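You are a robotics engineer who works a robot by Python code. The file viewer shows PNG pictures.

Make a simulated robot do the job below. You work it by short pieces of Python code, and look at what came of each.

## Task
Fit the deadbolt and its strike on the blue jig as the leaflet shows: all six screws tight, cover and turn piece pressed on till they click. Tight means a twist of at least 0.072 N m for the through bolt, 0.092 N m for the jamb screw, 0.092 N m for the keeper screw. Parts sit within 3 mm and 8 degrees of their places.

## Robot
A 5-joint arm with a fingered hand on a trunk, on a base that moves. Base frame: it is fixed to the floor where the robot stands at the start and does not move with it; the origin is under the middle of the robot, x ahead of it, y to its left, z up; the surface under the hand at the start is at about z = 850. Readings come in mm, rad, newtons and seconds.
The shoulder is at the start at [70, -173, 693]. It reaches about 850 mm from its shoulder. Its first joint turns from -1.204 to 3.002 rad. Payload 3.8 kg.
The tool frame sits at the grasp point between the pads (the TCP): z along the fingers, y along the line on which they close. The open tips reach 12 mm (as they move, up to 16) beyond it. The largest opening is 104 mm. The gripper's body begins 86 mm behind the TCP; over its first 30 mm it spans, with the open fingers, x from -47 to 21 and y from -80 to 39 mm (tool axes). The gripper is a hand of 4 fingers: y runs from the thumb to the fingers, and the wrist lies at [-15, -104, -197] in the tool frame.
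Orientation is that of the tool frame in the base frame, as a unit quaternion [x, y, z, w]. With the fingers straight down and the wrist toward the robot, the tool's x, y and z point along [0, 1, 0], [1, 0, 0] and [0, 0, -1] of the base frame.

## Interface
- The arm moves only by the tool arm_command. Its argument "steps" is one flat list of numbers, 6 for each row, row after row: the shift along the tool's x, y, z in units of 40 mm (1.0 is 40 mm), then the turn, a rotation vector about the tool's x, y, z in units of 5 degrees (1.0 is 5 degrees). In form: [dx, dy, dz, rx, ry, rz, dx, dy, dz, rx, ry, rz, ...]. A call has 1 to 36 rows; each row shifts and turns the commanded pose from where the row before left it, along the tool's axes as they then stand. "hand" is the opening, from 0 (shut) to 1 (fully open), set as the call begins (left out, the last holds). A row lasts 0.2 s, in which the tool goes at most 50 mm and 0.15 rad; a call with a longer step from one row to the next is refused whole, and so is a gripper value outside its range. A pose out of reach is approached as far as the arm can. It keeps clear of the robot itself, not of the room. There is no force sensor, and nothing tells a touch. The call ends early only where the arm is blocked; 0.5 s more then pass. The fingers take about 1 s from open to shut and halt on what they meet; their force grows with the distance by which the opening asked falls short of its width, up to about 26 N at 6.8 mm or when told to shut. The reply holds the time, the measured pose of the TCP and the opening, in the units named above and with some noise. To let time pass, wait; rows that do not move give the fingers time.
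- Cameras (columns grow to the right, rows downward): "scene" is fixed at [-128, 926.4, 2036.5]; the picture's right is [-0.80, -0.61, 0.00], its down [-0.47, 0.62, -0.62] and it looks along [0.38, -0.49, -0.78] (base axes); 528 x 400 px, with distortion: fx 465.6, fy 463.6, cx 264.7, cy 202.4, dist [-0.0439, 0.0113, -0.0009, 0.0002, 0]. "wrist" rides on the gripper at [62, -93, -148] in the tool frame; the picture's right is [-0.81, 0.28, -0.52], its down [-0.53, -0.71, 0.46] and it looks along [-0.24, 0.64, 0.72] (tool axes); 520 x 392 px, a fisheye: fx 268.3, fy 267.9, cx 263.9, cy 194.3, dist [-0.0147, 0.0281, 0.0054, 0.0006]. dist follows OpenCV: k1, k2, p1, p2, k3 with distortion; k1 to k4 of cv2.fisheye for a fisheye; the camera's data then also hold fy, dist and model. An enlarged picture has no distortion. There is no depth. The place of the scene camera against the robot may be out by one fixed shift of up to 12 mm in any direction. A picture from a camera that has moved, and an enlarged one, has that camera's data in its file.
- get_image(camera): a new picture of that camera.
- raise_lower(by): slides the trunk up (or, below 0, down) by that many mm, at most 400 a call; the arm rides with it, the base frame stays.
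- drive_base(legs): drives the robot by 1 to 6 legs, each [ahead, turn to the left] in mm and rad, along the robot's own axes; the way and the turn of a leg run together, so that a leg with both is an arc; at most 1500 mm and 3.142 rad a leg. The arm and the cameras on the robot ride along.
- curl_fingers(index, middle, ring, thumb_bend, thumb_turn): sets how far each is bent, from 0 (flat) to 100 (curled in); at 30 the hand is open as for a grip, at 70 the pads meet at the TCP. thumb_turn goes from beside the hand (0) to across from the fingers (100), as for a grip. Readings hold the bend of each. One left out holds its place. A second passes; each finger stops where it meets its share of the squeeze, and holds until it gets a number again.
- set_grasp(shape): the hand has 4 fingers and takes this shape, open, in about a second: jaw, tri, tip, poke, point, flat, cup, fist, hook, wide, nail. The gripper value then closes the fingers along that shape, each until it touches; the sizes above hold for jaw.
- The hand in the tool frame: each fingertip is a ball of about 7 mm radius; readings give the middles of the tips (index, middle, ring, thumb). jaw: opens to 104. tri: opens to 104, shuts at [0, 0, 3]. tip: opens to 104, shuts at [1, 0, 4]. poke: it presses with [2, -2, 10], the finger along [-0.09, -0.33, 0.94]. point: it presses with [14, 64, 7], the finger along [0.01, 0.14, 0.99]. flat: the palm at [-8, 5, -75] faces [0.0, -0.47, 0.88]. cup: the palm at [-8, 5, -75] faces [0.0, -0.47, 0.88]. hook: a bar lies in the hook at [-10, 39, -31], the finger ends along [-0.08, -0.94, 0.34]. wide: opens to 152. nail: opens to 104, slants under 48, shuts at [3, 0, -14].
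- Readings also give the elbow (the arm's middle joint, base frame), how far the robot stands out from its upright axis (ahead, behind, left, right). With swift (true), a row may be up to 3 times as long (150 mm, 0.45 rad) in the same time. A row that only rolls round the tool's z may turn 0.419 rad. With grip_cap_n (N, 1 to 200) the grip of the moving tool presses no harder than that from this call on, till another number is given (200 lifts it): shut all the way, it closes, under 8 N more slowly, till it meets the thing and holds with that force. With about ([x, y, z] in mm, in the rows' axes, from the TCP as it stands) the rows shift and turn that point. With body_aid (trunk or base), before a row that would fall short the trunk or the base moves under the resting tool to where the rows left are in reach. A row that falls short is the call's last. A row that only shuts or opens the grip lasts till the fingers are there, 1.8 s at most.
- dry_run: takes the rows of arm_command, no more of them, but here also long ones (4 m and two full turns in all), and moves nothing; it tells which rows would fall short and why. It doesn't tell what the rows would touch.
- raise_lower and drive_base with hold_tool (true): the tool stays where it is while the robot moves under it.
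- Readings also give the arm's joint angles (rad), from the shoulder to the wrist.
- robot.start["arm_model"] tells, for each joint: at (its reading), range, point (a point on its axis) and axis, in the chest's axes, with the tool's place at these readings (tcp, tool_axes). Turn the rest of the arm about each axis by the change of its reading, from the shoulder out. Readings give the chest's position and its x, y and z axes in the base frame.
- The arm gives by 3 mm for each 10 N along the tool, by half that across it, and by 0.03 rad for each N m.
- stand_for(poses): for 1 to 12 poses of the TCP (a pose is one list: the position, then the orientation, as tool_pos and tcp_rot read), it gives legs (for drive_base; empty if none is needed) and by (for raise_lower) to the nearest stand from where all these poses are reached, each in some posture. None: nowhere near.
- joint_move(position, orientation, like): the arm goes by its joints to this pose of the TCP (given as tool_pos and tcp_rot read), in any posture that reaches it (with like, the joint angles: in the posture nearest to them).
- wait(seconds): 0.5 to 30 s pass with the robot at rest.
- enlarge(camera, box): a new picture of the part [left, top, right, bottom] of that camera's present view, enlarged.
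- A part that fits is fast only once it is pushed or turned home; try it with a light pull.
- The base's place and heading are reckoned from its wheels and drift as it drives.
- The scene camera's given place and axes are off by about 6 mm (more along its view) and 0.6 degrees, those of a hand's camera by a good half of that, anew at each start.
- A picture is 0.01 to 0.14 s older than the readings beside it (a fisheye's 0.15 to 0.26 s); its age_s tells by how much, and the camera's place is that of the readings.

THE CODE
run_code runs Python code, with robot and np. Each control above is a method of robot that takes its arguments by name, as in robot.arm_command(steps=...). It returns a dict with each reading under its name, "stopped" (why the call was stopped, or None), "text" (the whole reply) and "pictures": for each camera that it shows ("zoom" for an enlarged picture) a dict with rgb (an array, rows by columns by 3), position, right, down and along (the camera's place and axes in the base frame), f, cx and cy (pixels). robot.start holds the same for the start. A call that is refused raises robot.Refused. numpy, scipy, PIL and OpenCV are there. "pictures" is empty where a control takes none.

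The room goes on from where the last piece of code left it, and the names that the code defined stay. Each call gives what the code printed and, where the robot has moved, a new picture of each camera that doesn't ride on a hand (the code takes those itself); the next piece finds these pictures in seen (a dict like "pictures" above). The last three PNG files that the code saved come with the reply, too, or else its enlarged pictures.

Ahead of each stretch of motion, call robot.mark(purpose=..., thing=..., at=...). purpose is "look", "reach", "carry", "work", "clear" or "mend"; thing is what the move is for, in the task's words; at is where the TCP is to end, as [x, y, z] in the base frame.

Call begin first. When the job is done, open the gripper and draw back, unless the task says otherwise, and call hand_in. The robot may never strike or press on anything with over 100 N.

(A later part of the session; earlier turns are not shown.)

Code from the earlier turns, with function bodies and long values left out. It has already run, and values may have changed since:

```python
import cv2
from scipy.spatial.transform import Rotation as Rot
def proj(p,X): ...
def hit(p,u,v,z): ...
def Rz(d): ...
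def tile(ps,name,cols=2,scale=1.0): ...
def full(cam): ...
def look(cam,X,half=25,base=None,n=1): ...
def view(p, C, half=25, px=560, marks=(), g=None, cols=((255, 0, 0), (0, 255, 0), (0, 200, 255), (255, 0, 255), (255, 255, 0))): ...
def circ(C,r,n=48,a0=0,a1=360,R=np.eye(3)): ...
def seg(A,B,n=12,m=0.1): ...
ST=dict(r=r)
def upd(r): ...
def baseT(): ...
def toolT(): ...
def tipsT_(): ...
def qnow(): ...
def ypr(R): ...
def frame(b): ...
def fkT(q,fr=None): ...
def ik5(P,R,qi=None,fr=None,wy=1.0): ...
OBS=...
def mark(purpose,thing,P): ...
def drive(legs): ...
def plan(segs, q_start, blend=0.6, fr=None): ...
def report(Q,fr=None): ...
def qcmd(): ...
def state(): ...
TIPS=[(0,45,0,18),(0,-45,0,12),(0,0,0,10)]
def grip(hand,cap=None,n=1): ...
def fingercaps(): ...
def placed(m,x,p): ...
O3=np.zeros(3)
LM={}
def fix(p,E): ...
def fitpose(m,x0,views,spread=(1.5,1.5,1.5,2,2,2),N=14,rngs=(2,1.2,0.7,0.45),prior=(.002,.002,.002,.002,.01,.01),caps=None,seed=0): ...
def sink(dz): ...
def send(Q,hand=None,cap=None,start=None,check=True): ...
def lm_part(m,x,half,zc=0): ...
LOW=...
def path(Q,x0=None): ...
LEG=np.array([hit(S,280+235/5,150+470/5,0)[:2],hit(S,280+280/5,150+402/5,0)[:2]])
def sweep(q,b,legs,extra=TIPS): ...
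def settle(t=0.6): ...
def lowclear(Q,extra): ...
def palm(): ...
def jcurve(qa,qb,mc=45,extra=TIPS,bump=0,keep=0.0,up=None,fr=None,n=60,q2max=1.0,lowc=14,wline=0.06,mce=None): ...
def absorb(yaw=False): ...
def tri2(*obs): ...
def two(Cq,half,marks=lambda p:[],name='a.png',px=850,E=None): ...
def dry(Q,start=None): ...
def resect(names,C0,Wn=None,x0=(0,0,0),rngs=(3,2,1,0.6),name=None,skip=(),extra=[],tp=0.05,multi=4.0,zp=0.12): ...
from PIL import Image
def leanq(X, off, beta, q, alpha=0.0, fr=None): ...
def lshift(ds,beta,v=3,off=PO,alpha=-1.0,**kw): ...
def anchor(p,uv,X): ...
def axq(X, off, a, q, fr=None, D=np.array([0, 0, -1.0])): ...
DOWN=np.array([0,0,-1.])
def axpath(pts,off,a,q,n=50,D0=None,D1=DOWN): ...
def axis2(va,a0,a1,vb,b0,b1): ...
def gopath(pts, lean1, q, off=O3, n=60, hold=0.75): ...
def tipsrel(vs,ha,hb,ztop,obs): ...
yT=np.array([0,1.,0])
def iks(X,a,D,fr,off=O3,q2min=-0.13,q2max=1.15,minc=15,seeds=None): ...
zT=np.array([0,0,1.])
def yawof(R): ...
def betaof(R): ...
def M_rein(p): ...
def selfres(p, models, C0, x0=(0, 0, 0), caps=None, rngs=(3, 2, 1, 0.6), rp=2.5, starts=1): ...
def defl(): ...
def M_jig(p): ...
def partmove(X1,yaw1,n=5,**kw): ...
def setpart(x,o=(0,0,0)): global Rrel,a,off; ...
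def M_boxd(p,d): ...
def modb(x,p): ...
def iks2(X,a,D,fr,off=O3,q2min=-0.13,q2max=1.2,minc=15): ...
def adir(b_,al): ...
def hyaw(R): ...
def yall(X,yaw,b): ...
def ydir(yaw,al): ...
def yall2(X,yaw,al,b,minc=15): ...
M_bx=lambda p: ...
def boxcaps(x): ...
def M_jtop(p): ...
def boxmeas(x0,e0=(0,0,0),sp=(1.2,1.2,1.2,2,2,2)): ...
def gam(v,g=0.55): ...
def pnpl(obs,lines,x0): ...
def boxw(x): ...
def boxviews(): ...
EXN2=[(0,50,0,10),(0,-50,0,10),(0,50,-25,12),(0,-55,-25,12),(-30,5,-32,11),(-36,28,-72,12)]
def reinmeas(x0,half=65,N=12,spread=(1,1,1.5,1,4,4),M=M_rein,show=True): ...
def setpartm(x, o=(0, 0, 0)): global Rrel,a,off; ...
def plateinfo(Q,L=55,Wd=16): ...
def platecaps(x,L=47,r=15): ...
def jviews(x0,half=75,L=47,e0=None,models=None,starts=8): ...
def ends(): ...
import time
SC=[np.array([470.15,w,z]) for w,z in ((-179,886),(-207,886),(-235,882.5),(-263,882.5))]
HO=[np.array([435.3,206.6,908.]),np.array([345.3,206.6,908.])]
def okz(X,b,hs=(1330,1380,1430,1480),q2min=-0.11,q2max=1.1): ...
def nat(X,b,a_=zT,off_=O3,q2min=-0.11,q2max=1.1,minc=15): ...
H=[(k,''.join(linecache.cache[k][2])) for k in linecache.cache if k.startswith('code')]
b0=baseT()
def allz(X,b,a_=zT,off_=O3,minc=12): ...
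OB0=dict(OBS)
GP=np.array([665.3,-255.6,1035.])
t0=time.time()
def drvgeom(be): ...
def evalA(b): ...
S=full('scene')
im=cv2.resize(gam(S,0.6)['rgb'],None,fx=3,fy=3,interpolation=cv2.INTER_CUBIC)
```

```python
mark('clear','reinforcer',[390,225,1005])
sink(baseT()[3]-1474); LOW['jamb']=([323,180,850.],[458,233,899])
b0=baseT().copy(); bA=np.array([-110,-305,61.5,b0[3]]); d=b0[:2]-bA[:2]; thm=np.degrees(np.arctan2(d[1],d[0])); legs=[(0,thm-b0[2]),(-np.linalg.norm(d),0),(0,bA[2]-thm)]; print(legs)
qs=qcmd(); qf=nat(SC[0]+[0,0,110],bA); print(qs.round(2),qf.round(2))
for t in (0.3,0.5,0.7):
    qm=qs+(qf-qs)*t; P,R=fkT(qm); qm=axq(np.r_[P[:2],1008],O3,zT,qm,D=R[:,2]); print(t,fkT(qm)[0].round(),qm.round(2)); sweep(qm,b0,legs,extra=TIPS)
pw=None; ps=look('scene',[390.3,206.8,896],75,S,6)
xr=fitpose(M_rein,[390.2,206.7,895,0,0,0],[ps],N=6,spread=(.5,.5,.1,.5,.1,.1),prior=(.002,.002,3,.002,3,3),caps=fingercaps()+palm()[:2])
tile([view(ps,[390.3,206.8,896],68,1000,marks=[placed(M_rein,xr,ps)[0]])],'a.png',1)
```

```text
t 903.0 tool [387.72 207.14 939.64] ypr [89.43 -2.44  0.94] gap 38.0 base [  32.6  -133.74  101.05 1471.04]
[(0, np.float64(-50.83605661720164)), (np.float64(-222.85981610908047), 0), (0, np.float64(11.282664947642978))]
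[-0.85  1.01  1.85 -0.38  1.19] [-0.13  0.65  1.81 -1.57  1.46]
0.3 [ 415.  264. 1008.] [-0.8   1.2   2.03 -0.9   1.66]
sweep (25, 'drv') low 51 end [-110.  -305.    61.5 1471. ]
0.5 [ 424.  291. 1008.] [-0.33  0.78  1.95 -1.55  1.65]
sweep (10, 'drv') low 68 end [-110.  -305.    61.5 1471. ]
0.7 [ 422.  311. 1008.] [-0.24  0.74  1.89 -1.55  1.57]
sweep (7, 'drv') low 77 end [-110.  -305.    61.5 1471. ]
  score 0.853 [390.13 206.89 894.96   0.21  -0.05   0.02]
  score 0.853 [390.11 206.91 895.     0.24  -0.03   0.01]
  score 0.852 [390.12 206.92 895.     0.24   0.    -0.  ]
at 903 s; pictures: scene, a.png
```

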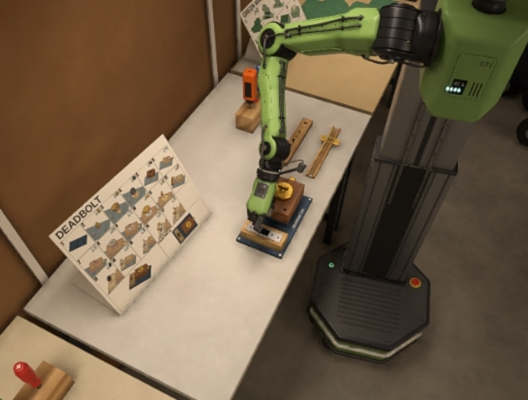

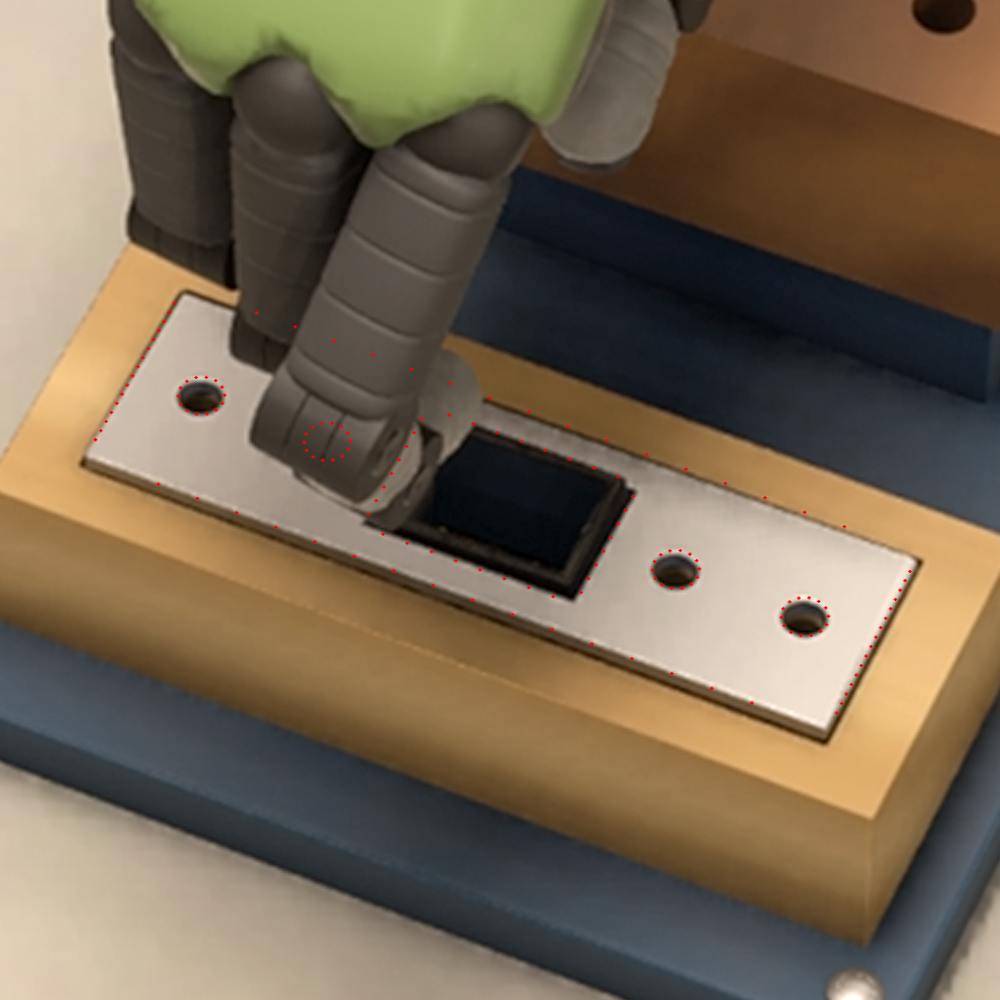

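```python
REINX=xr.copy(); LM['rein']=lm_part(M_rein,np.r_[390.12,207.0,894.6,0.2,0,0],60)
for X in ([375,225,1005],[350,240,1005],[340,270,1005]):
    qm=leanq(np.array(X,float),O3,-12,qs,alpha=0)[0]; print(X,fkT(qm)[0].round(),ypr(fkT(qm)[1]).round(),qm.round(2)); sweep(qm,b0,legs,extra=TIPS)
```

```text
[375, 225, 1005] [ 375.  225. 1005.] [74. 11. -3.] [-0.71  0.96  2.18 -1.14  1.17]
sweep (85, 'drv') low 26 end [-110.  -305.    61.5 1471. ]
[350, 240, 1005] [ 350.  240. 1005.] [106.  11.   4.] [-0.84  1.15  2.12 -0.67  0.94]
sweep (123, 'drv') low 26 end [-110.  -305.    61.5 1471. ]
[340, 270, 1005] [ 340.  270. 1005.] [73. 11. -3.] [-0.44  0.7   2.13 -1.29  0.86]
sweep (100, 'leaflet2') low 27 end [-110.  -305.    61.5 1471. ]
at 903 s; pictures: none, as the robot has not moved
```

```python
qm=leanq(np.array([342,268,1008.]),O3,-12,np.array([-0.44,0.7,2.13,-1.29,0.86]),alpha=0)[0]
Qc=jcurve(qs,qm,extra=EXN2,bump=8,lowc=20,mc=35,q2max=1.1); Q=plan([(Qc,40)],qs); path(Q); assert dry(Q).startswith('every')
mark('reach','jamb screw',SC[0]+[0,0,1])
send(Q); drive(legs); r=upd(robot.set_grasp(shape='tri')); qs=qcmd(); state()
```

```text
[[ 385.4  210.9  944.    89.4   -1.     0.9    1. ]
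 [ 379.1  220.   954.6   88.7    2.4    1.     1. ]
 [ 370.7  232.   969.5   86.4    6.3    0.9    1. ]
 [ 361.6  245.   985.5   82.1    9.5    0.3    0.9]
 [ 352.7  256.3  997.9   77.1   11.    -1.1    0.8]
 [ 344.9  264.5 1005.4   73.3   11.3   -2.9    0.7]
 [ 342.   268.  1008.    71.8   11.3   -3.7    0.7]]
t 904.7 tool [ 342.71  266.86 1008.04] ypr [71.84 11.18 -3.64] gap 38.0 base [  33.05 -131.99  101.05 1473.84]
base [-105.229 -299.229   61.617 1474.944]
t 910.7 tool [ 389.75 -189.17 1008.64] ypr [ 32.43   6.23 -10.07] gap 99.1 base [-104.29 -301.15   61.62 1472.64]
at 911 s; pictures: scene
```

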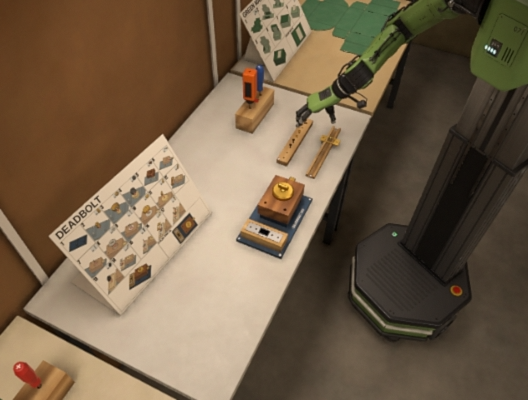

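```python
ST['E']=(SC[0].copy(),np.zeros(6))
G=SC[0]+[-1.0,-0.5,17]
qsx=gopath([[440,-183,955],G],(0,-3),qs); Q=plan([(qsx,36)],qs); path(Q)
send(Q,hand=14/104); settle(0.6); print(ST['r']['fingertips'])
Wn=full('wrist'); E=resect(['rkA','rkB','rkC','ks2','bs2','keeper'],SC[0],Wn,x0=(0,0,0),extra=palm()[:1],multi=5,name='b.png'); ST['E']=E
vs=two(SC[0]+[0,0,6],34,marks=lambda p:[tipsT_()[[0,1,3]]-E[1][:3],circ(SC[0]-[0,0,1.7],4.45,24)[0]],px=900)
```

```text
from lean -11.9 0.1 yaw -> 20.7
[[ 395.9 -187.2 1002.6   31.3    6.    -9.9    0.7]
 [ 408.1 -186.   990.9   27.8    5.    -8.4    0.7]
 [ 422.  -184.5  976.4   23.5    3.9   -5.6    0.7]
 [ 439.  -182.6  955.5   20.4    3.1   -1.7    0.7]
 [ 454.9 -181.2  931.1   19.8    2.9    0.7    0.7]
 [ 465.2 -180.   911.    20.4    2.8    1.     0.6]
 [ 469.2 -179.5  903.    20.7    2.8    1.1    0.6]]
t 912.6 tool [ 469.68 -179.48  901.34] ypr [20.7   2.75  1.12] gap 15.6 base [-104.17 -301.07   61.62 1472.64]
[[8.2, 13.5, 3.5], [-9.4, 13.6, 4.1], [-25.3, -7.5, -54.5], [0.4, -15.1, 3.0]]
resect [-1.12  4.37 -0.5   0.04  0.01  0.  ] scores [0.54, 0.5, 0.5, 0.5] {'rkA': 0.68, 'rkB': 0.46, 'rkC': 0.61, 'bs2': 0.41}
at 913 s; pictures: scene, b.png, a.png
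```

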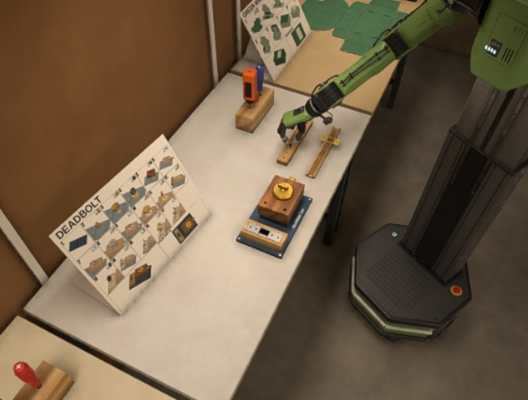

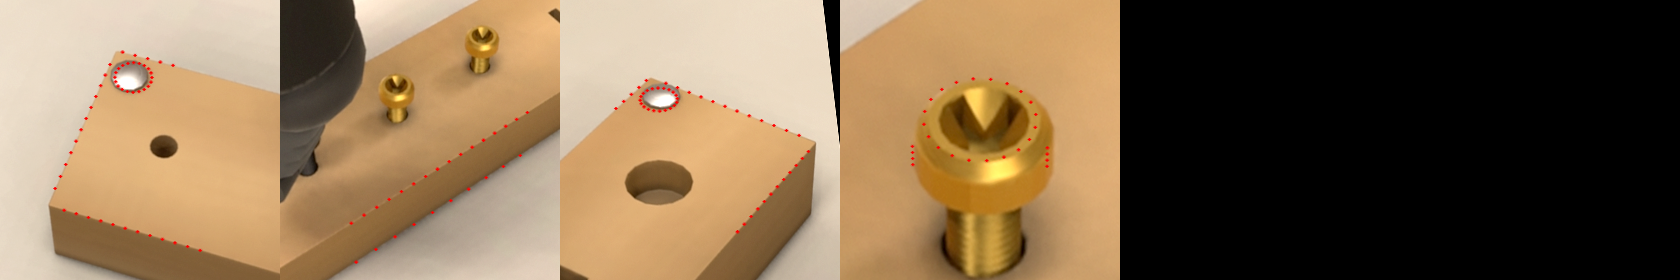

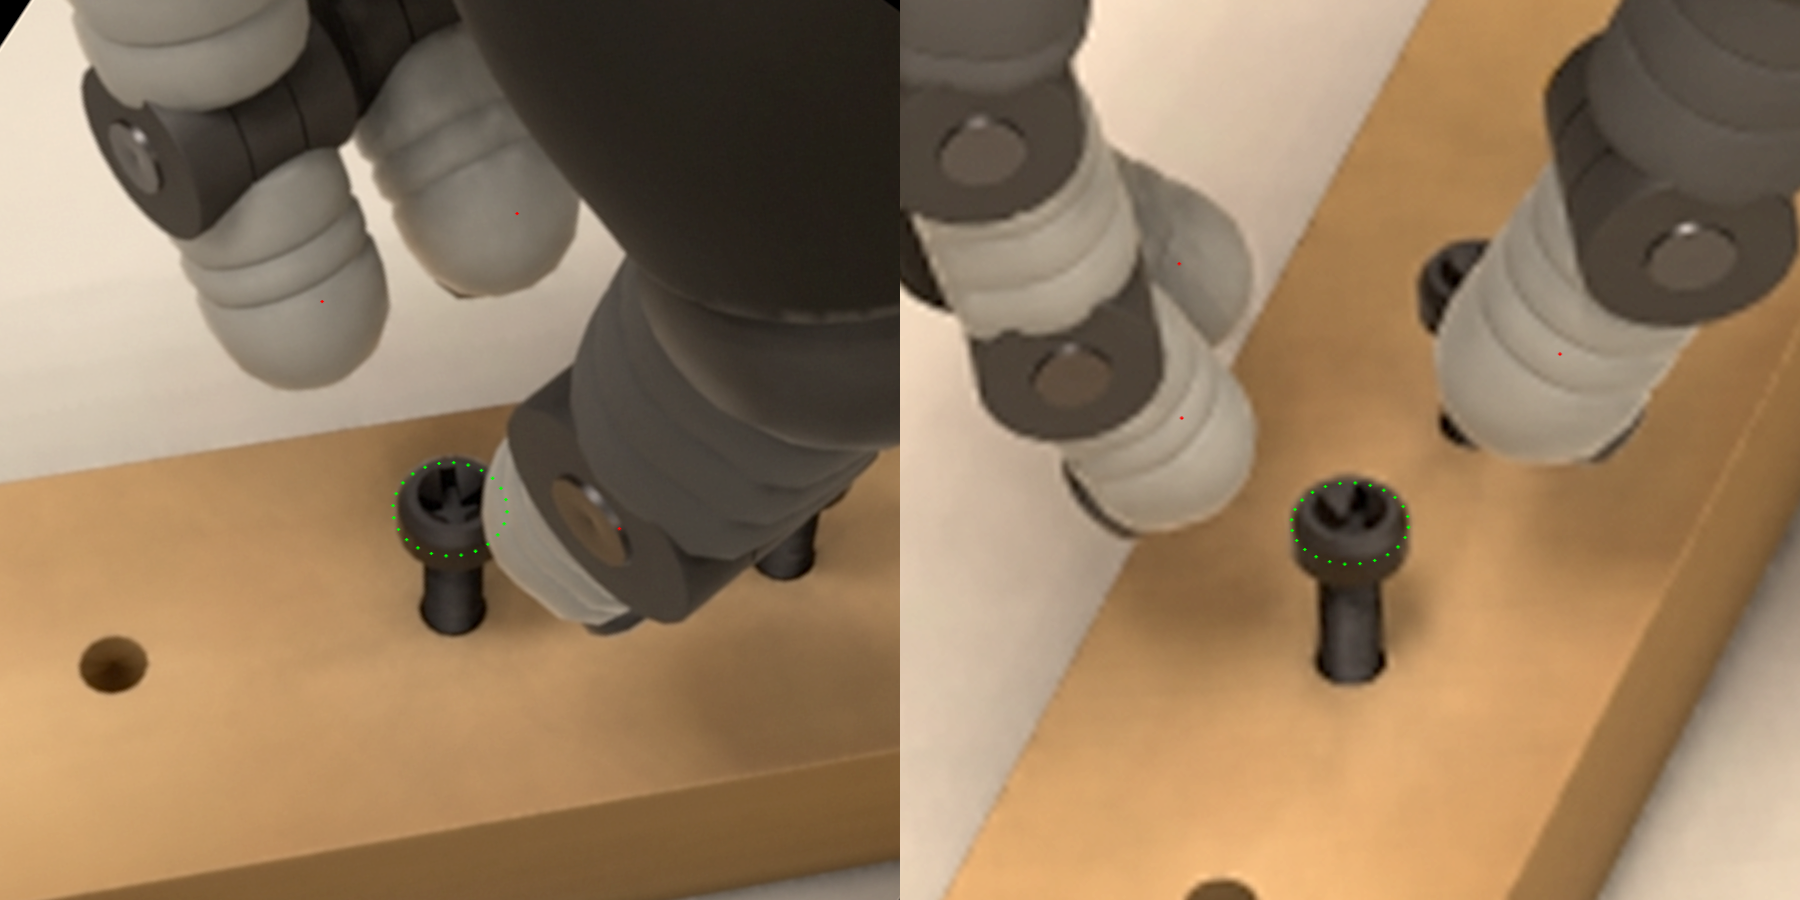

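```python
o,Rh=tipsrel(vs,(451,490),(451,503),886.0,[((294,297),(272,447)),((487,207),(270,280)),((585,520),(625,375))])
print('reported',((tipsT_()[[0,1,3]]-E[1][:3]-(SC[0]-[0,0,3.2]))@Rh).round(1))
va,vb=vs; print('hole',hit(vb,451,662,869.4),hit(va,453,610,869.4),tri2((va,(451,490)),(vb,(451,503))))
```

```text
head [ 470.19 -179.42  886.  ]
index [ 481.13 -169.34  897.94] 0.55 [  5.6  13.8 -15.1]
middle [ 487.16 -185.57  898.49] 0.2 [-11.7  13.7 -15.7]
thumb [ 458.87 -187.06  896.07] 0.19 [ -3.1 -13.3 -13.3]
reported [[  3.5  12.7 -16. ]
 [-14.1  12.8 -15.3]
 [ -4.3 -15.9 -15. ]]
hole [ 470.106 -179.211  869.4  ] [ 470.297 -179.324  869.4  ] (array([ 470.156, -179.097,  886.462]), [np.float64(0.14147627313009023), np.float64(0.14147627312992778)])
at 913 s; pictures: none, as the robot has not moved
```

```python
absorb()
d=3.0*Rh[:,0]-1.3*Rh[:,1]
lshift([d+[0,0,-6],[0,0,-9.2]],0,v=5,off=O3,alpha=-3); settle(0.5); defl()
vs=two(SC[0]+[0,0,0],26,marks=lambda p:[tipsT_()[[0,1,3]],circ(SC[0]-[0,0,1.7],4.45,24)[0]],px=900)
```

```text
t 914.2 tool [ 467.99 -180.53  888.94] ypr [23.06  2.82  1.11] gap 12.2 base [-102.99 -305.14   61.62 1473.14]
cmd [ 467.99 -181.52  888.3 ] defl [0.19 0.95 1.04] tips [[8.2, 13.5, 3.5], [-9.4, 13.6, 4.1], [-25.3, -7.5, -54.5], [0.4, -15.1, 3.0]] [64.0, 65.0, 95.0, 65.0, 100.0]
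at 915 s; pictures: scene, a.png
```

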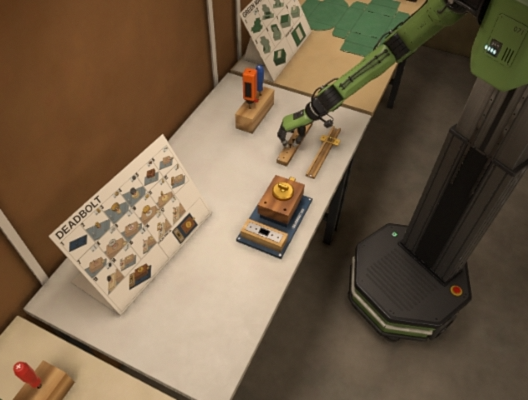

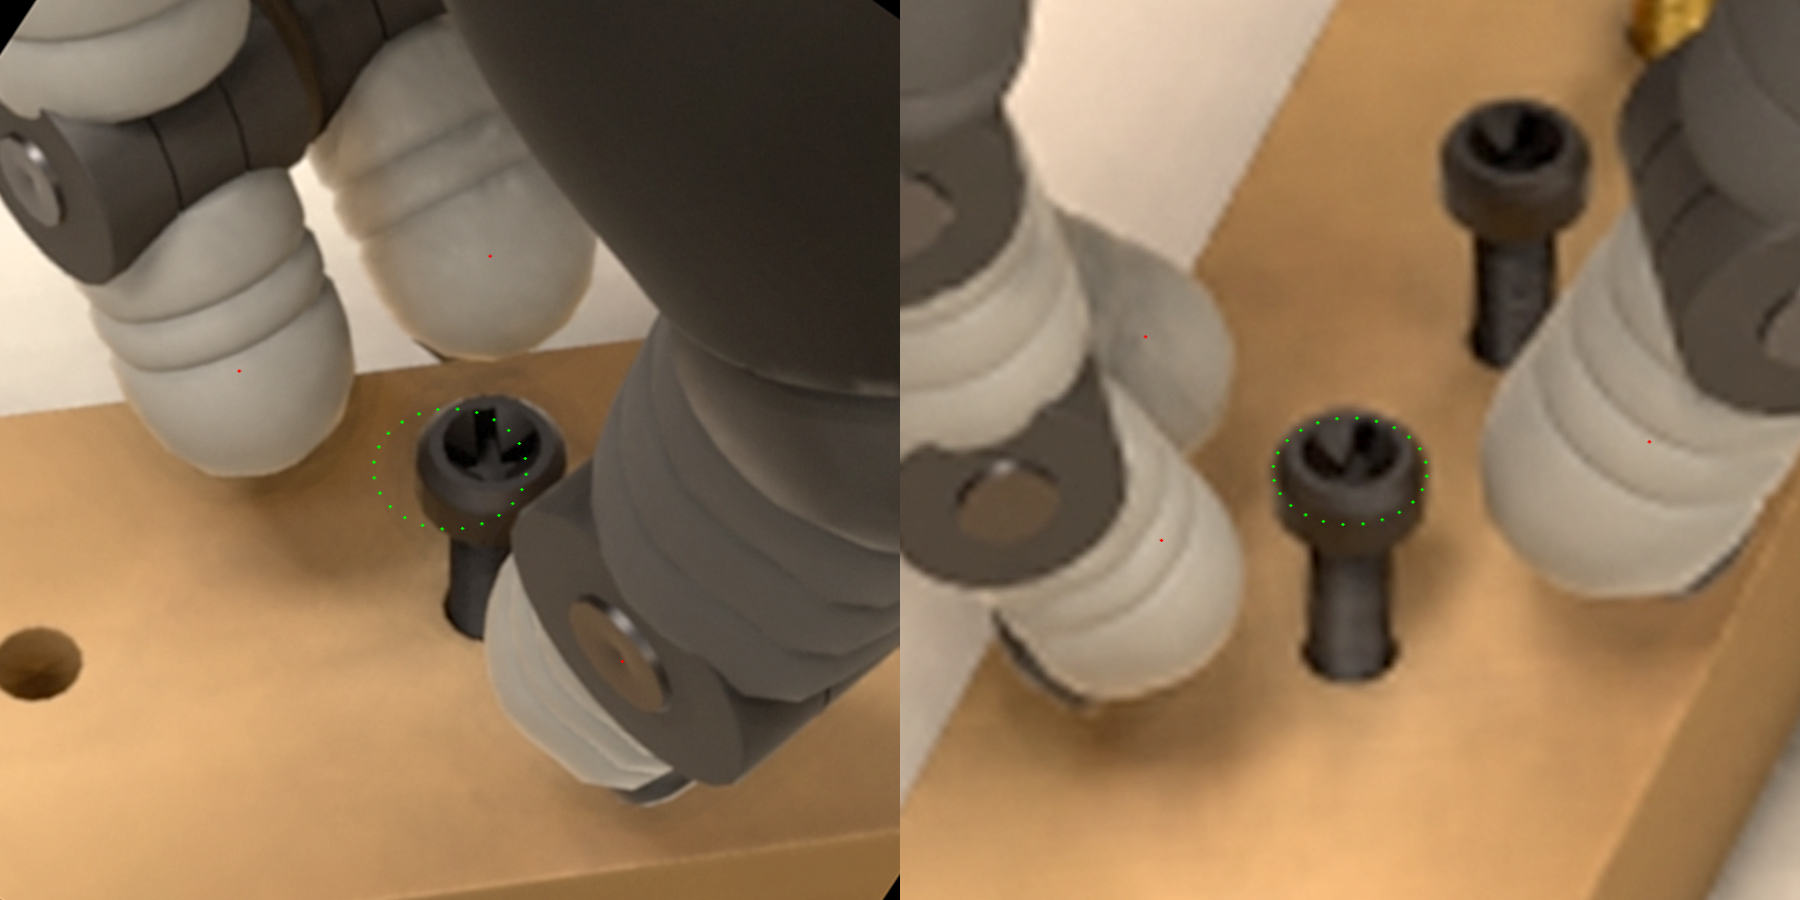

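```python
o,Rh=tipsrel(vs,(492,437),(451,445),886.2,[((237,358),(222,580)),((482,246),(222,362)),((610,650),(712,470))])
print('reported',((tipsT_()[[0,1,3]]-(SC[0]-[0,0,3.2]))@Rh).round(1))
```

```text
head [ 470.13 -179.19  886.2 ]
index [ 479.18 -165.38  885.05] 0.15 [ 9.2 13.7 -2.1]
middle [ 484.95 -181.13  886.12] 0.07 [-7.6 12.9 -3.1]
thumb [ 455.43 -183.36  885.03] 0.26 [  1.9 -15.2  -2. ]
reported [[  7.5  11.2  -3.7]
 [-10.1  11.4  -3.2]
 [ -0.3 -17.3  -2.7]]
at 915 s; pictures: none, as the robot has not moved
```

```python
d=-0.5*Rh[:,0]-0.6*Rh[:,1]; d[2]=-2.4
lshift([d,[0,0,-0.01]],0,v=3,off=O3,alpha=-3); defl()
grip(0,cap=2.5); settle(0.6); print(ST['r']['finger_gap'],ST['r']['fingertips']); GS0=ST['cmd'][0]-SC[0]; print(GS0)
vs=two(SC[0]+[0,0,-2],22,px=900)
```

```text
t 915.2 tool [ 468.36 -181.73  886.34] ypr [23.42  2.98  1.13] gap 12.2 base [-103.13 -305.32   61.62 1473.14]
cmd [ 467.64 -182.22  885.89] defl [0.73 0.49 0.45] tips [[8.2, 13.5, 3.5], [-9.4, 13.6, 4.1], [-25.3, -7.5, -54.5], [0.4, -15.1, 3.0]] [64.0, 65.0, 95.0, 65.0, 100.0]
t 916.1 tool [ 468.54 -181.87  886.44] ypr [23.42  2.98  1.13] gap 2.5 base [-103.13 -305.32   61.62 1473.14]
[[7.4, 6.6, 4.4], [-9.6, 6.2, 3.0], [-24.9, -6.9, -56.9], [0.2, -8.8, 2.3]] [70.0, 70.0, 96.0, 69.0, 100.0]
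2.4 [[9.1, 7.4, 3.9], [-8.4, 7.7, 2.7], [-24.8, -6.8, -59.0], [0.2, -8.8, 2.3]]
[-2.515 -3.215 -0.114]
at 917 s; pictures: scene, a.png
```

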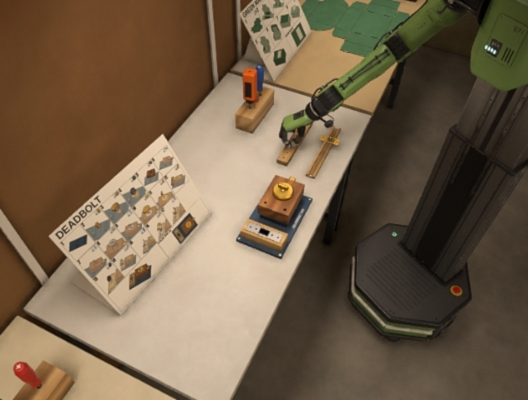

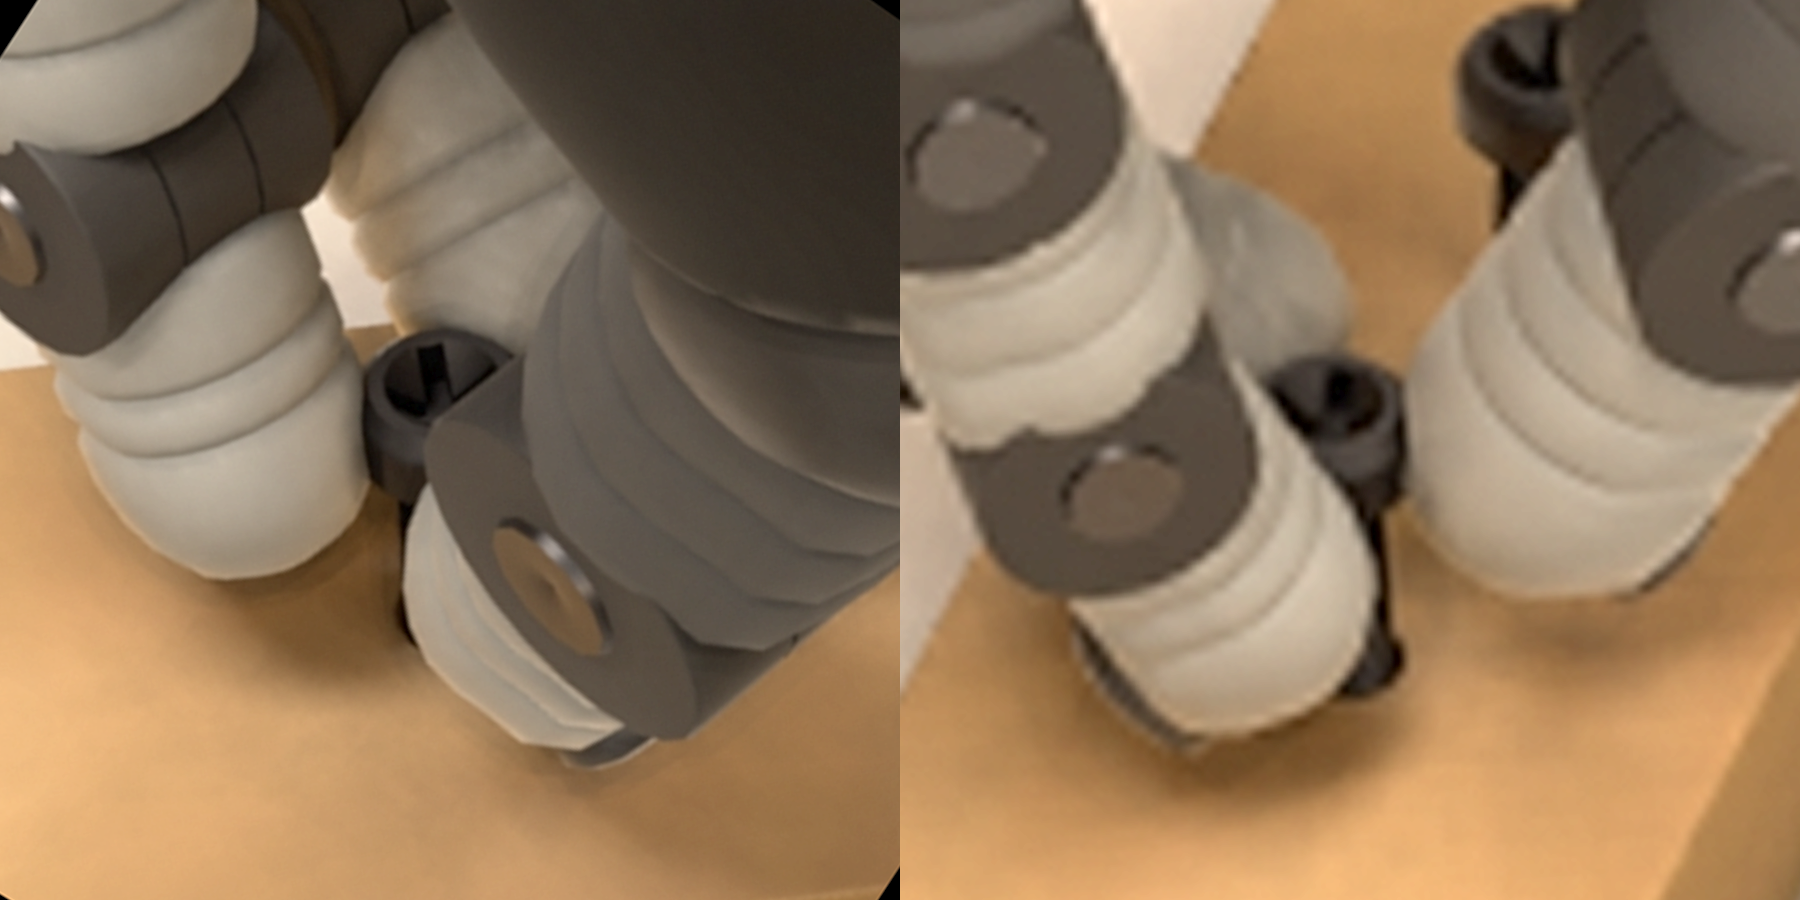

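```python
mark('carry','jamb screw',[435.3,206.8,915])
lshift([[0,0,5],[0,0,17]],0,v=5.7,off=O3,alpha=-3); settle(0.5); print(ST['r']['finger_gap'],ST['r']['fingertips'])
vs=two(SC[0]+[0,0,4],28,px=900)
```

```text
t 918.0 tool [ 467.36 -182.14  908.14] ypr [20.7   2.77  0.96] gap 2.2 base [-103.13 -305.32   61.62 1473.14]
2.2 [[9.1, 7.4, 3.9], [-9.2, 8.1, 3.6], [-24.7, -6.7, -59.8], [0.2, -8.8, 2.3]]
at 918 s; pictures: scene, a.png
```

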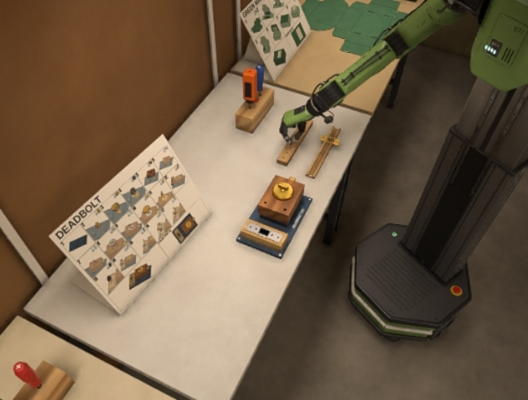

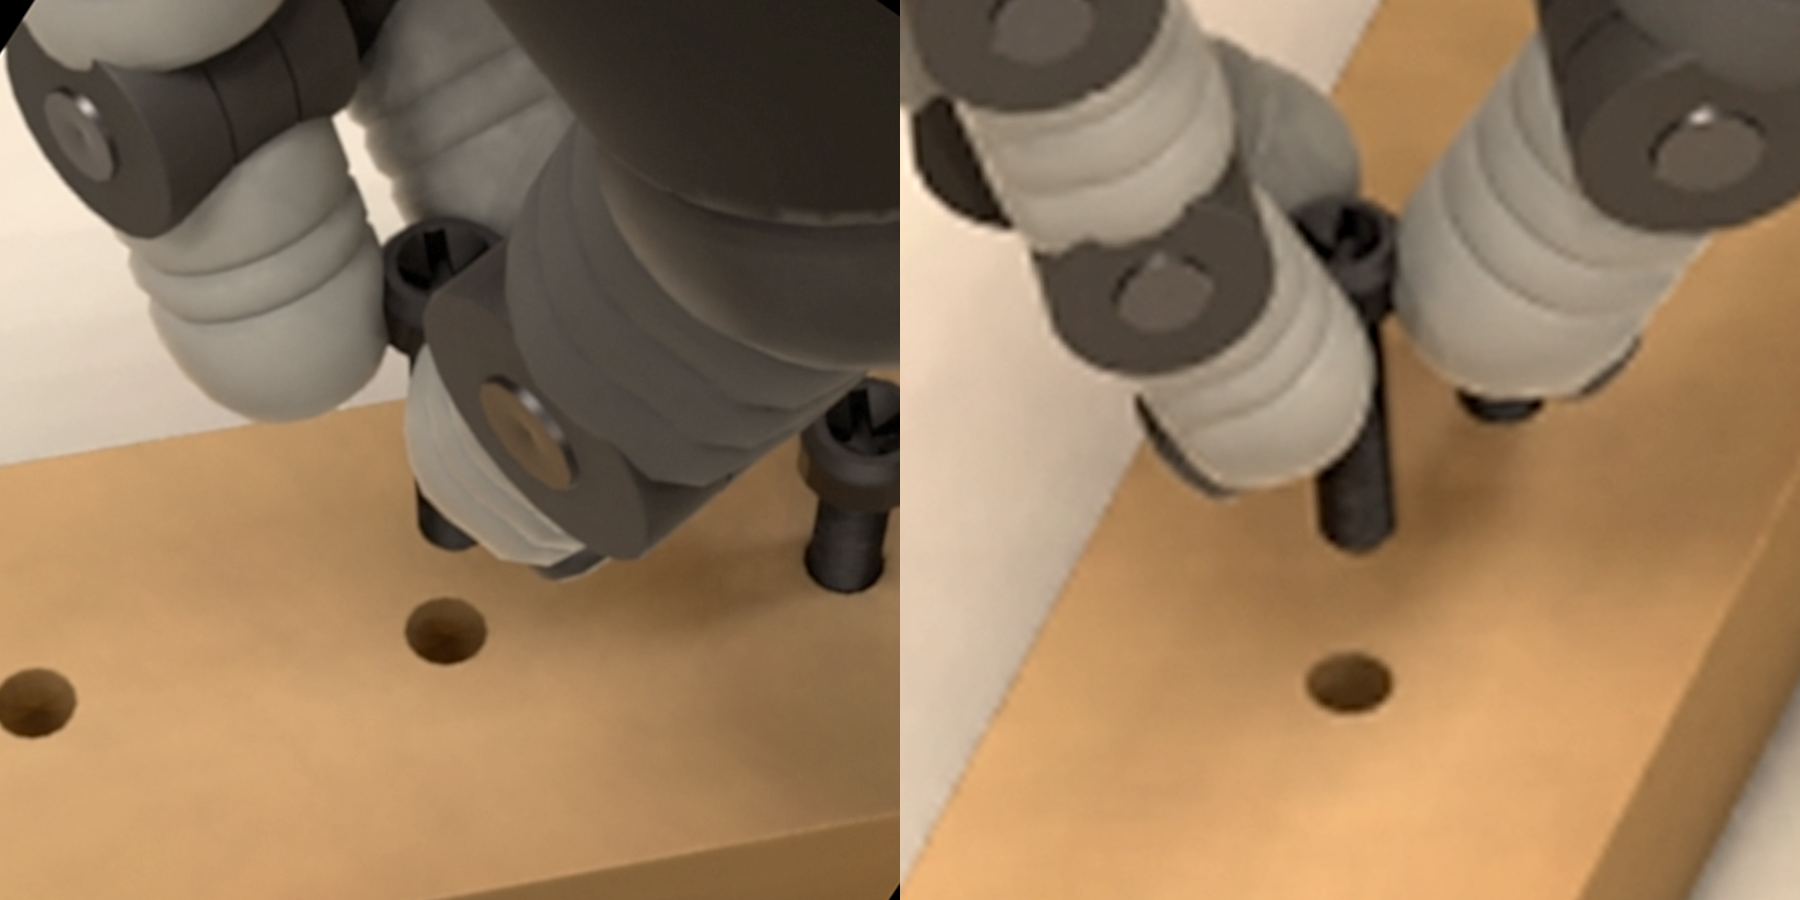

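```python
va,vb=vs; H1=hit(vb,449,683,869.4); print(H1); va=anchor(va,(446,631),H1)
Tp,ax=axis2(va,(451,521),(441,262),vb,(457,525),(441,235)); Ht,e=tri2((va,(441,262)),(vb,(441,235))); print('head',Ht.round(2),e,'len',np.linalg.norm(Ht-Tp))
Pc,Rc_=ST['cmd']; a=ax@Rc_; off=(Tp-Pc)@Rc_; print(a,off)
RH=lambda k:np.array([390.12+k,207.0+k*0.0035,894.6])
HF,HN=RH(45),RH(-45)
q=ik5(Pc,Rc_,qnow())
qsx=axpath([[474,-150,915],[480,-20,965],[478,120,968],[450,196,935],HF+[0,0,14]],off,a,q,n=70)
Q=plan([(qsx,36)],q); report(Q)
EXS=[(0,0,22,4),(9,8,3,9),(-9,8,3,9),(0,-10,3,9),(0,-28,-20,11),(0,-40,-45,14),(0,28,-20,12),(-30,12,-33,11)]
for q_ in Q: P,R=fkT(q_); print((P+R@off).round(),round(yawof(R)),q_.round(2),lowclear([q_],EXS))
```

```text
[ 470.29  -179.289  869.4  ]
tip [ 469.82 -179.53  883.06] [0.04 0.04] dir [-0.036 -0.016 -0.999]
head [ 470.76 -179.12  908.05] [np.float64(0.016957565989679912), np.float64(0.016957565989972858)] len 25.00826191058764
[-0.002 -0.092  0.996] [ 1.733  1.69  24.949]
rows 16 clear (79, 'leaflet2') end [434.2 202.9 933.3] [53.24  3.05  4.3 ] [ 0.79  0.1   0.39 -0.44  0.1 ]
[ 471. -174.  890.] 20 [-0.29  0.62  1.62 -0.87  1.05] -4.0
[ 473. -157.  907.] 18 [-0.24  0.61  1.66 -0.96  1.04] 7.1
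[ 476. -132.  927.] 18 [-0.18  0.59  1.69 -1.05  1.01] 26.5
[ 477. -102.  943.] 19 [-0.1   0.55  1.69 -1.1   0.93] 42.6
[478. -69. 954.] 22 [-0.01  0.51  1.66 -1.12  0.84] 62.7
[480. -35. 962.] 25 [ 0.07  0.46  1.61 -1.12  0.74] 63.9
[481.  -1. 967.] 29 [ 0.16  0.41  1.55 -1.1   0.63] 50.0
[483.  34. 970.] 32 [ 0.24  0.36  1.46 -1.06  0.54] 45.4
[483.  68. 971.] 36 [ 0.33  0.31  1.35 -1.01  0.45] 44.6
[481. 103. 969.] 40 [ 0.42  0.26  1.23 -0.95  0.36] 42.2
[475. 137. 964.] 43 [ 0.51  0.21  1.08 -0.88  0.28] 35.9
[465. 168. 954.] 47 [ 0.59  0.17  0.91 -0.79  0.21] 32.1
[454. 190. 939.] 50 [ 0.67  0.13  0.73 -0.67  0.16] 30.3
[444. 202. 923.] 52 [ 0.72  0.11  0.57 -0.56  0.13] 22.9
[437. 206. 912.] 53 [ 0.77  0.1   0.44 -0.48  0.11] 11.7
[435. 207. 909.] 53 [ 0.79  0.1   0.39 -0.44  0.1 ] 8.4
at 918 s; pictures: none, as the robot has not moved
```

```python
b0=baseT()
for h in (1473,1450,1430,1410,1390):
    b=np.r_[b0[:3],h]; fr=frame(b); print(h)
    for nm,X in (('far',HF-[0,0,12]),('near',HN-[0,0,12])):
        q_=axq(X,off,a,np.array([0.6,0.1,0.8,-0.7,0.1]),fr); P,R=fkT(q_,fr); print('   ',nm,q_.round(2),round(yawof(R)),np.linalg.norm(P+R@off-X).round(2))
    for k in (1,2,3):
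        q_,y=leanq(SC[k],O3,0,np.array([-0.3,0.65,1.6,-0.9,1.05]),alpha=-3,fr=fr); print('    s',k,q_.round(2),round(y),(fkT(q_,fr)[1].T@DOWN).round(3))
```

```text
1473
    far [ 0.82  0.09  0.19 -0.23  0.1 ] 54 7.3
    near [ 0.55 -0.    0.75 -0.56  0.  ] 62 0.0
    s 1 [-0.34  0.63  1.52 -0.71  1.05] 22 [-0.    -0.052  0.999]
    s 2 [-0.41  0.68  1.51 -0.65  1.1 ] 23 [-0.    -0.052  0.999]
    s 3 [-0.49  0.73  1.52 -0.57  1.16] 24 [-0.    -0.052  0.999]
1450
    far [ 0.81  0.1   0.33 -0.4   0.1 ] 53 0.0
    near [ 0.51 -0.    0.9  -0.67  0.  ] 62 0.0
    s 1 [-0.36  0.67  1.62 -0.82  1.13] 19 [-0.    -0.052  0.999]
    s 2 [-0.44  0.72  1.62 -0.75  1.19] 20 [-0.    -0.052  0.999]
    s 3 [-0.54  0.79  1.62 -0.66  1.25] 22 [-0.    -0.052  0.999]
1430
    far [ 0.72  0.1   0.6  -0.58  0.11] 53 0.0
    near [ 0.49 -0.    1.   -0.76  0.  ] 62 0.0
    s 1 [-0.38  0.7   1.69 -0.93  1.21] 15 [ 0.    -0.052  0.999]
    s 2 [-0.46  0.76  1.7  -0.86  1.29] 16 [ 0.    -0.052  0.999]
    s 3 [-0.57  0.84  1.7  -0.76  1.35] 19 [ 0.    -0.052  0.999]
1410
    far [ 0.68  0.1   0.74 -0.69  0.12] 53 0.0
    near [ 0.48 -0.    1.09 -0.83  0.  ] 62 0.0
    s 1 [-0.38  0.73  1.77 -1.06  1.29] 10 [ 0.    -0.052  0.999]
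    s 2 [-0.46  0.78  1.78 -1.02  1.39] 9 [ 0.    -0.052  0.999]
    s 3 [-0.56  0.86  1.79 -0.97  1.5 ] 9 [ 0.    -0.052  0.999]
1390
    far [ 0.65  0.11  0.85 -0.78  0.13] 53 0.0
    near [ 0.48 -0.    1.17 -0.91  0.  ] 62 0.0
    s 1 [-0.35  0.74  1.83 -1.21  1.38] 3 [ 0.    -0.052  0.999]
    s 2 [-0.41  0.78  1.84 -1.24  1.51] -2 [ 0.    -0.052  0.999]
    s 3 [-0.38  0.76  1.83 -1.45  1.72] -17 [ 0.    -0.053  0.999]
at 918 s; pictures: none, as the robot has not moved
```

```python
qsx=axpath([[474,-150,917],[480,-20,968],[472,120,972],HF+[0,0,14+53]],off,a,q,n=70)
Q=plan([(qsx,36)],q); report(Q); print([lowclear([q_],EXS) for q_ in Q])
mark('carry','jamb screw',HF+[0,0,16])
send(Q); sink(53); settle(0.6); print(ST['r']['finger_gap'],ST['r']['fingertips'])
ST['E']=(HF.copy(),np.zeros(6))
ps=look('scene',[410,206.8,900],70,S,6); pw=look('wrist',[400,205,895],85,None,3)
pwf,E=selfres(pw,[M_jtop,LM['rein']['m']],[400,207,894],(0,0,0),caps=fingercaps()+palm()[:2],starts=16); ST['E']=E
vs=[view(p,[412,207,903],52,950,marks=[LM['rein']['m'](p)[0],M_jtop(p)[0]]) for p in (pwf,ps)]; tile(vs,'a.png',2)
```

```text
rows 14 clear (94, 'leaflet2') end [434.1 202.9 986.3] [52.57  3.1   4.27] [ 0.66  0.1   0.83 -0.76  0.13]
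[-4.0, 9.0, 29.8, 46.6, 67.7, 63.1, 50.8, 44.2, 42.9, 38.0, 37.2, 38.2, 51.9, 57.2]
t 921.6 tool [434.22 203.84 986.64] ypr [52.71  3.22  4.08] gap 0.9 base [-103.17 -305.01   61.62 1473.14]
t 922.8 tool [434.42 202.27 934.44] ypr [52.6   3.27  4.18] gap 0.9 base [-103.74 -304.28   61.62 1420.74]
0.9 [[8.0, 7.8, 3.4], [-9.2, 8.1, 3.6], [-24.7, -6.7, -59.8], [0.2, -8.8, 2.3]]
selfres [ 0.52  0.23  1.75 -0.01 -0.01  0.09] score 0.93 n 329
at 923 s; pictures: scene, a.png
```

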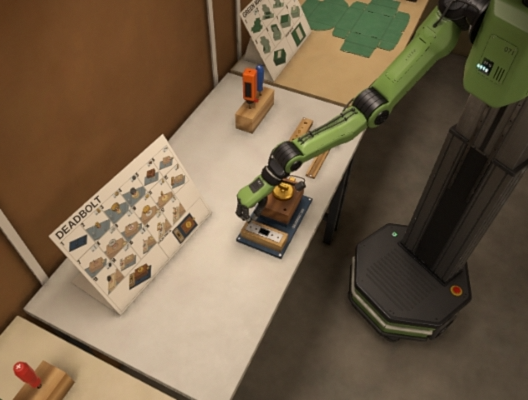

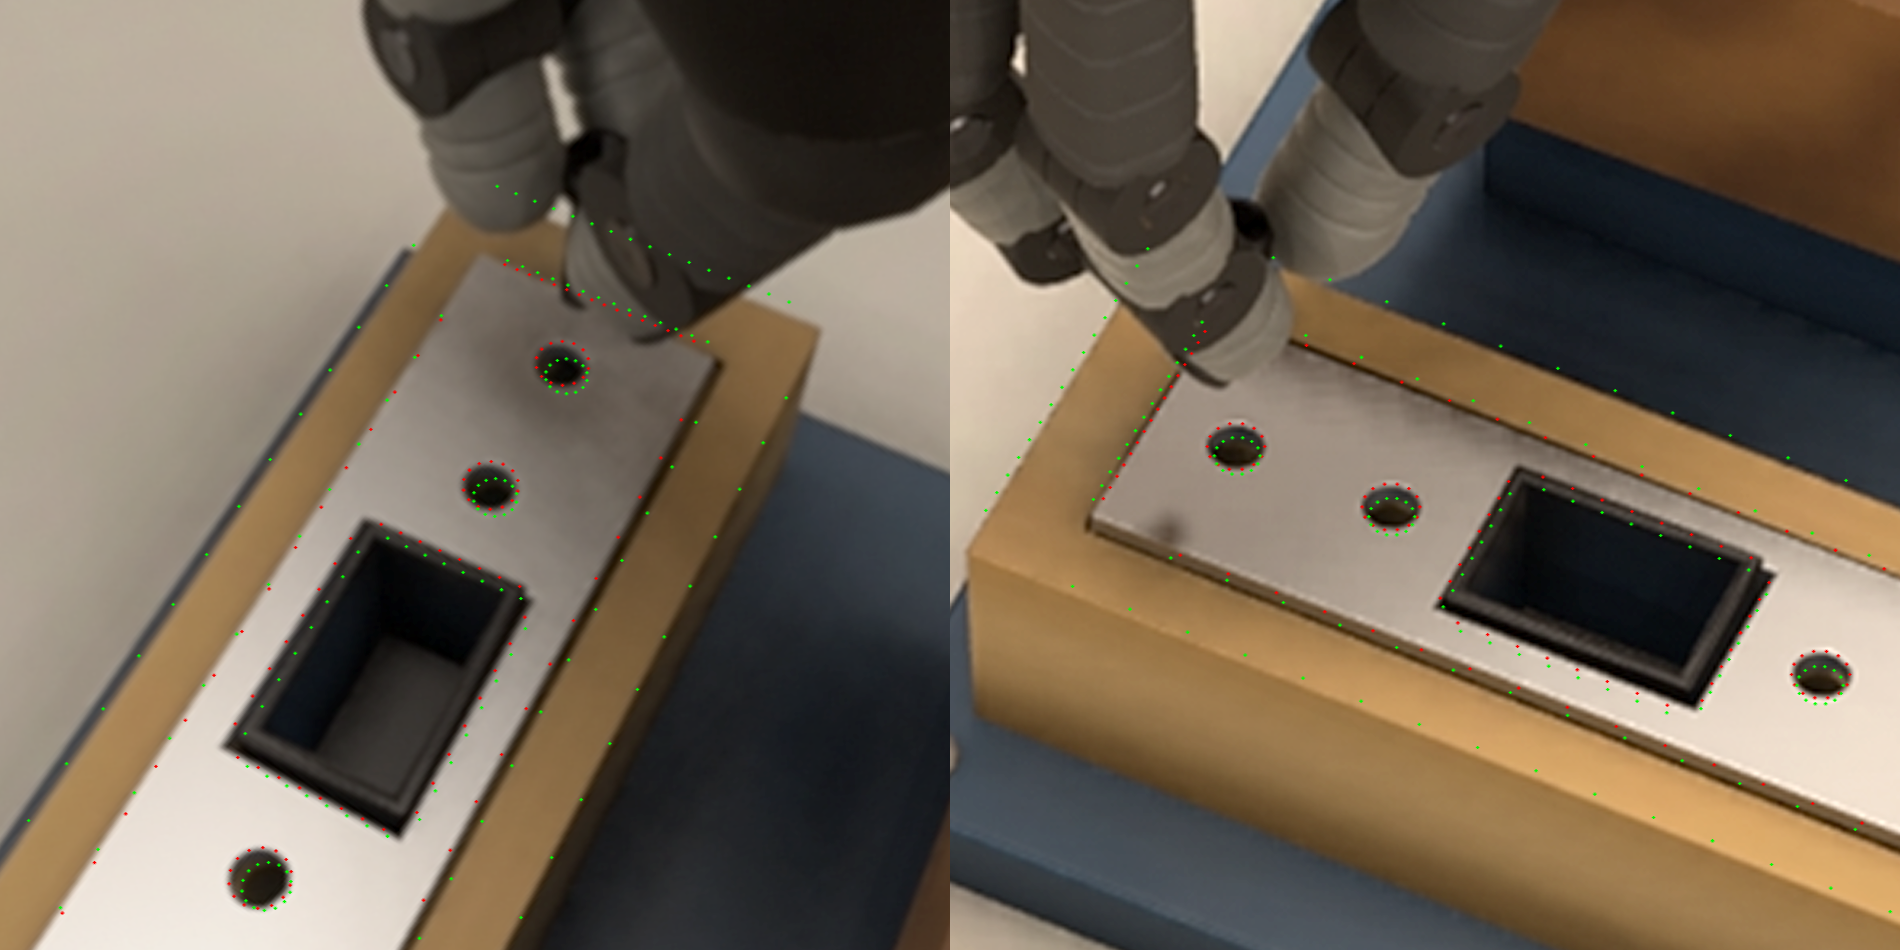

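```python
def screwm(Tp,ax,p,L=25,r=2.3):
    # outline of a screw with its tip at Tp, pointing along ax
    z=-ax; e=np.cross(z,p['position']-Tp); e/=np.linalg.norm(e); x_=np.cross(e,z); Rr=np.stack([x_,e,z],1)
    return np.vstack([circ(Tp,r,20,R=Rr)[0],circ(Tp+z*L,3.4,20,R=Rr)[0],circ(Tp+z*(L-1.7),4.45,24,R=Rr)[0]]+[seg(Tp+s*r*e,Tp+s*r*e+z*(L-5),8)[0] for s in (1,-1)])
# screw against the wrist camera, from the picture at the rack
cam0=va['position']; TipC=(Tp-cam0)@Rc_; AxC=ax@Rc_
P,R=toolT(); dR=Rot.from_rotvec(np.radians(E[1][3:])).as_matrix(); Rn=dR.T@R
Tn=pwf['position']+Rn@TipC; an=Rn@AxC; print('tip now',Tn.round(2),an.round(3),'by cmd',(ST['cmd'][0]+ST['cmd'][1]@off).round(2))
pw2=fix(look('wrist',Tn+E[1][:3]+[0,0,5],32,None,4),E); ps2=look('scene',Tn,32,S,8)
vs=[gam(view(p,Tn+[0,0,3],25,950,marks=[screwm(Tn,an,p),circ(HF,3.17,24)[0]]),0.7) for p in (pw2,ps2)]; tile(vs,'a.png',2)
```

```text
tip now [435.22 205.01 908.87] [ 0.003 -0.002 -1.   ] by cmd [435.12 207.16 908.6 ]
at 923 s; pictures: a.png
```

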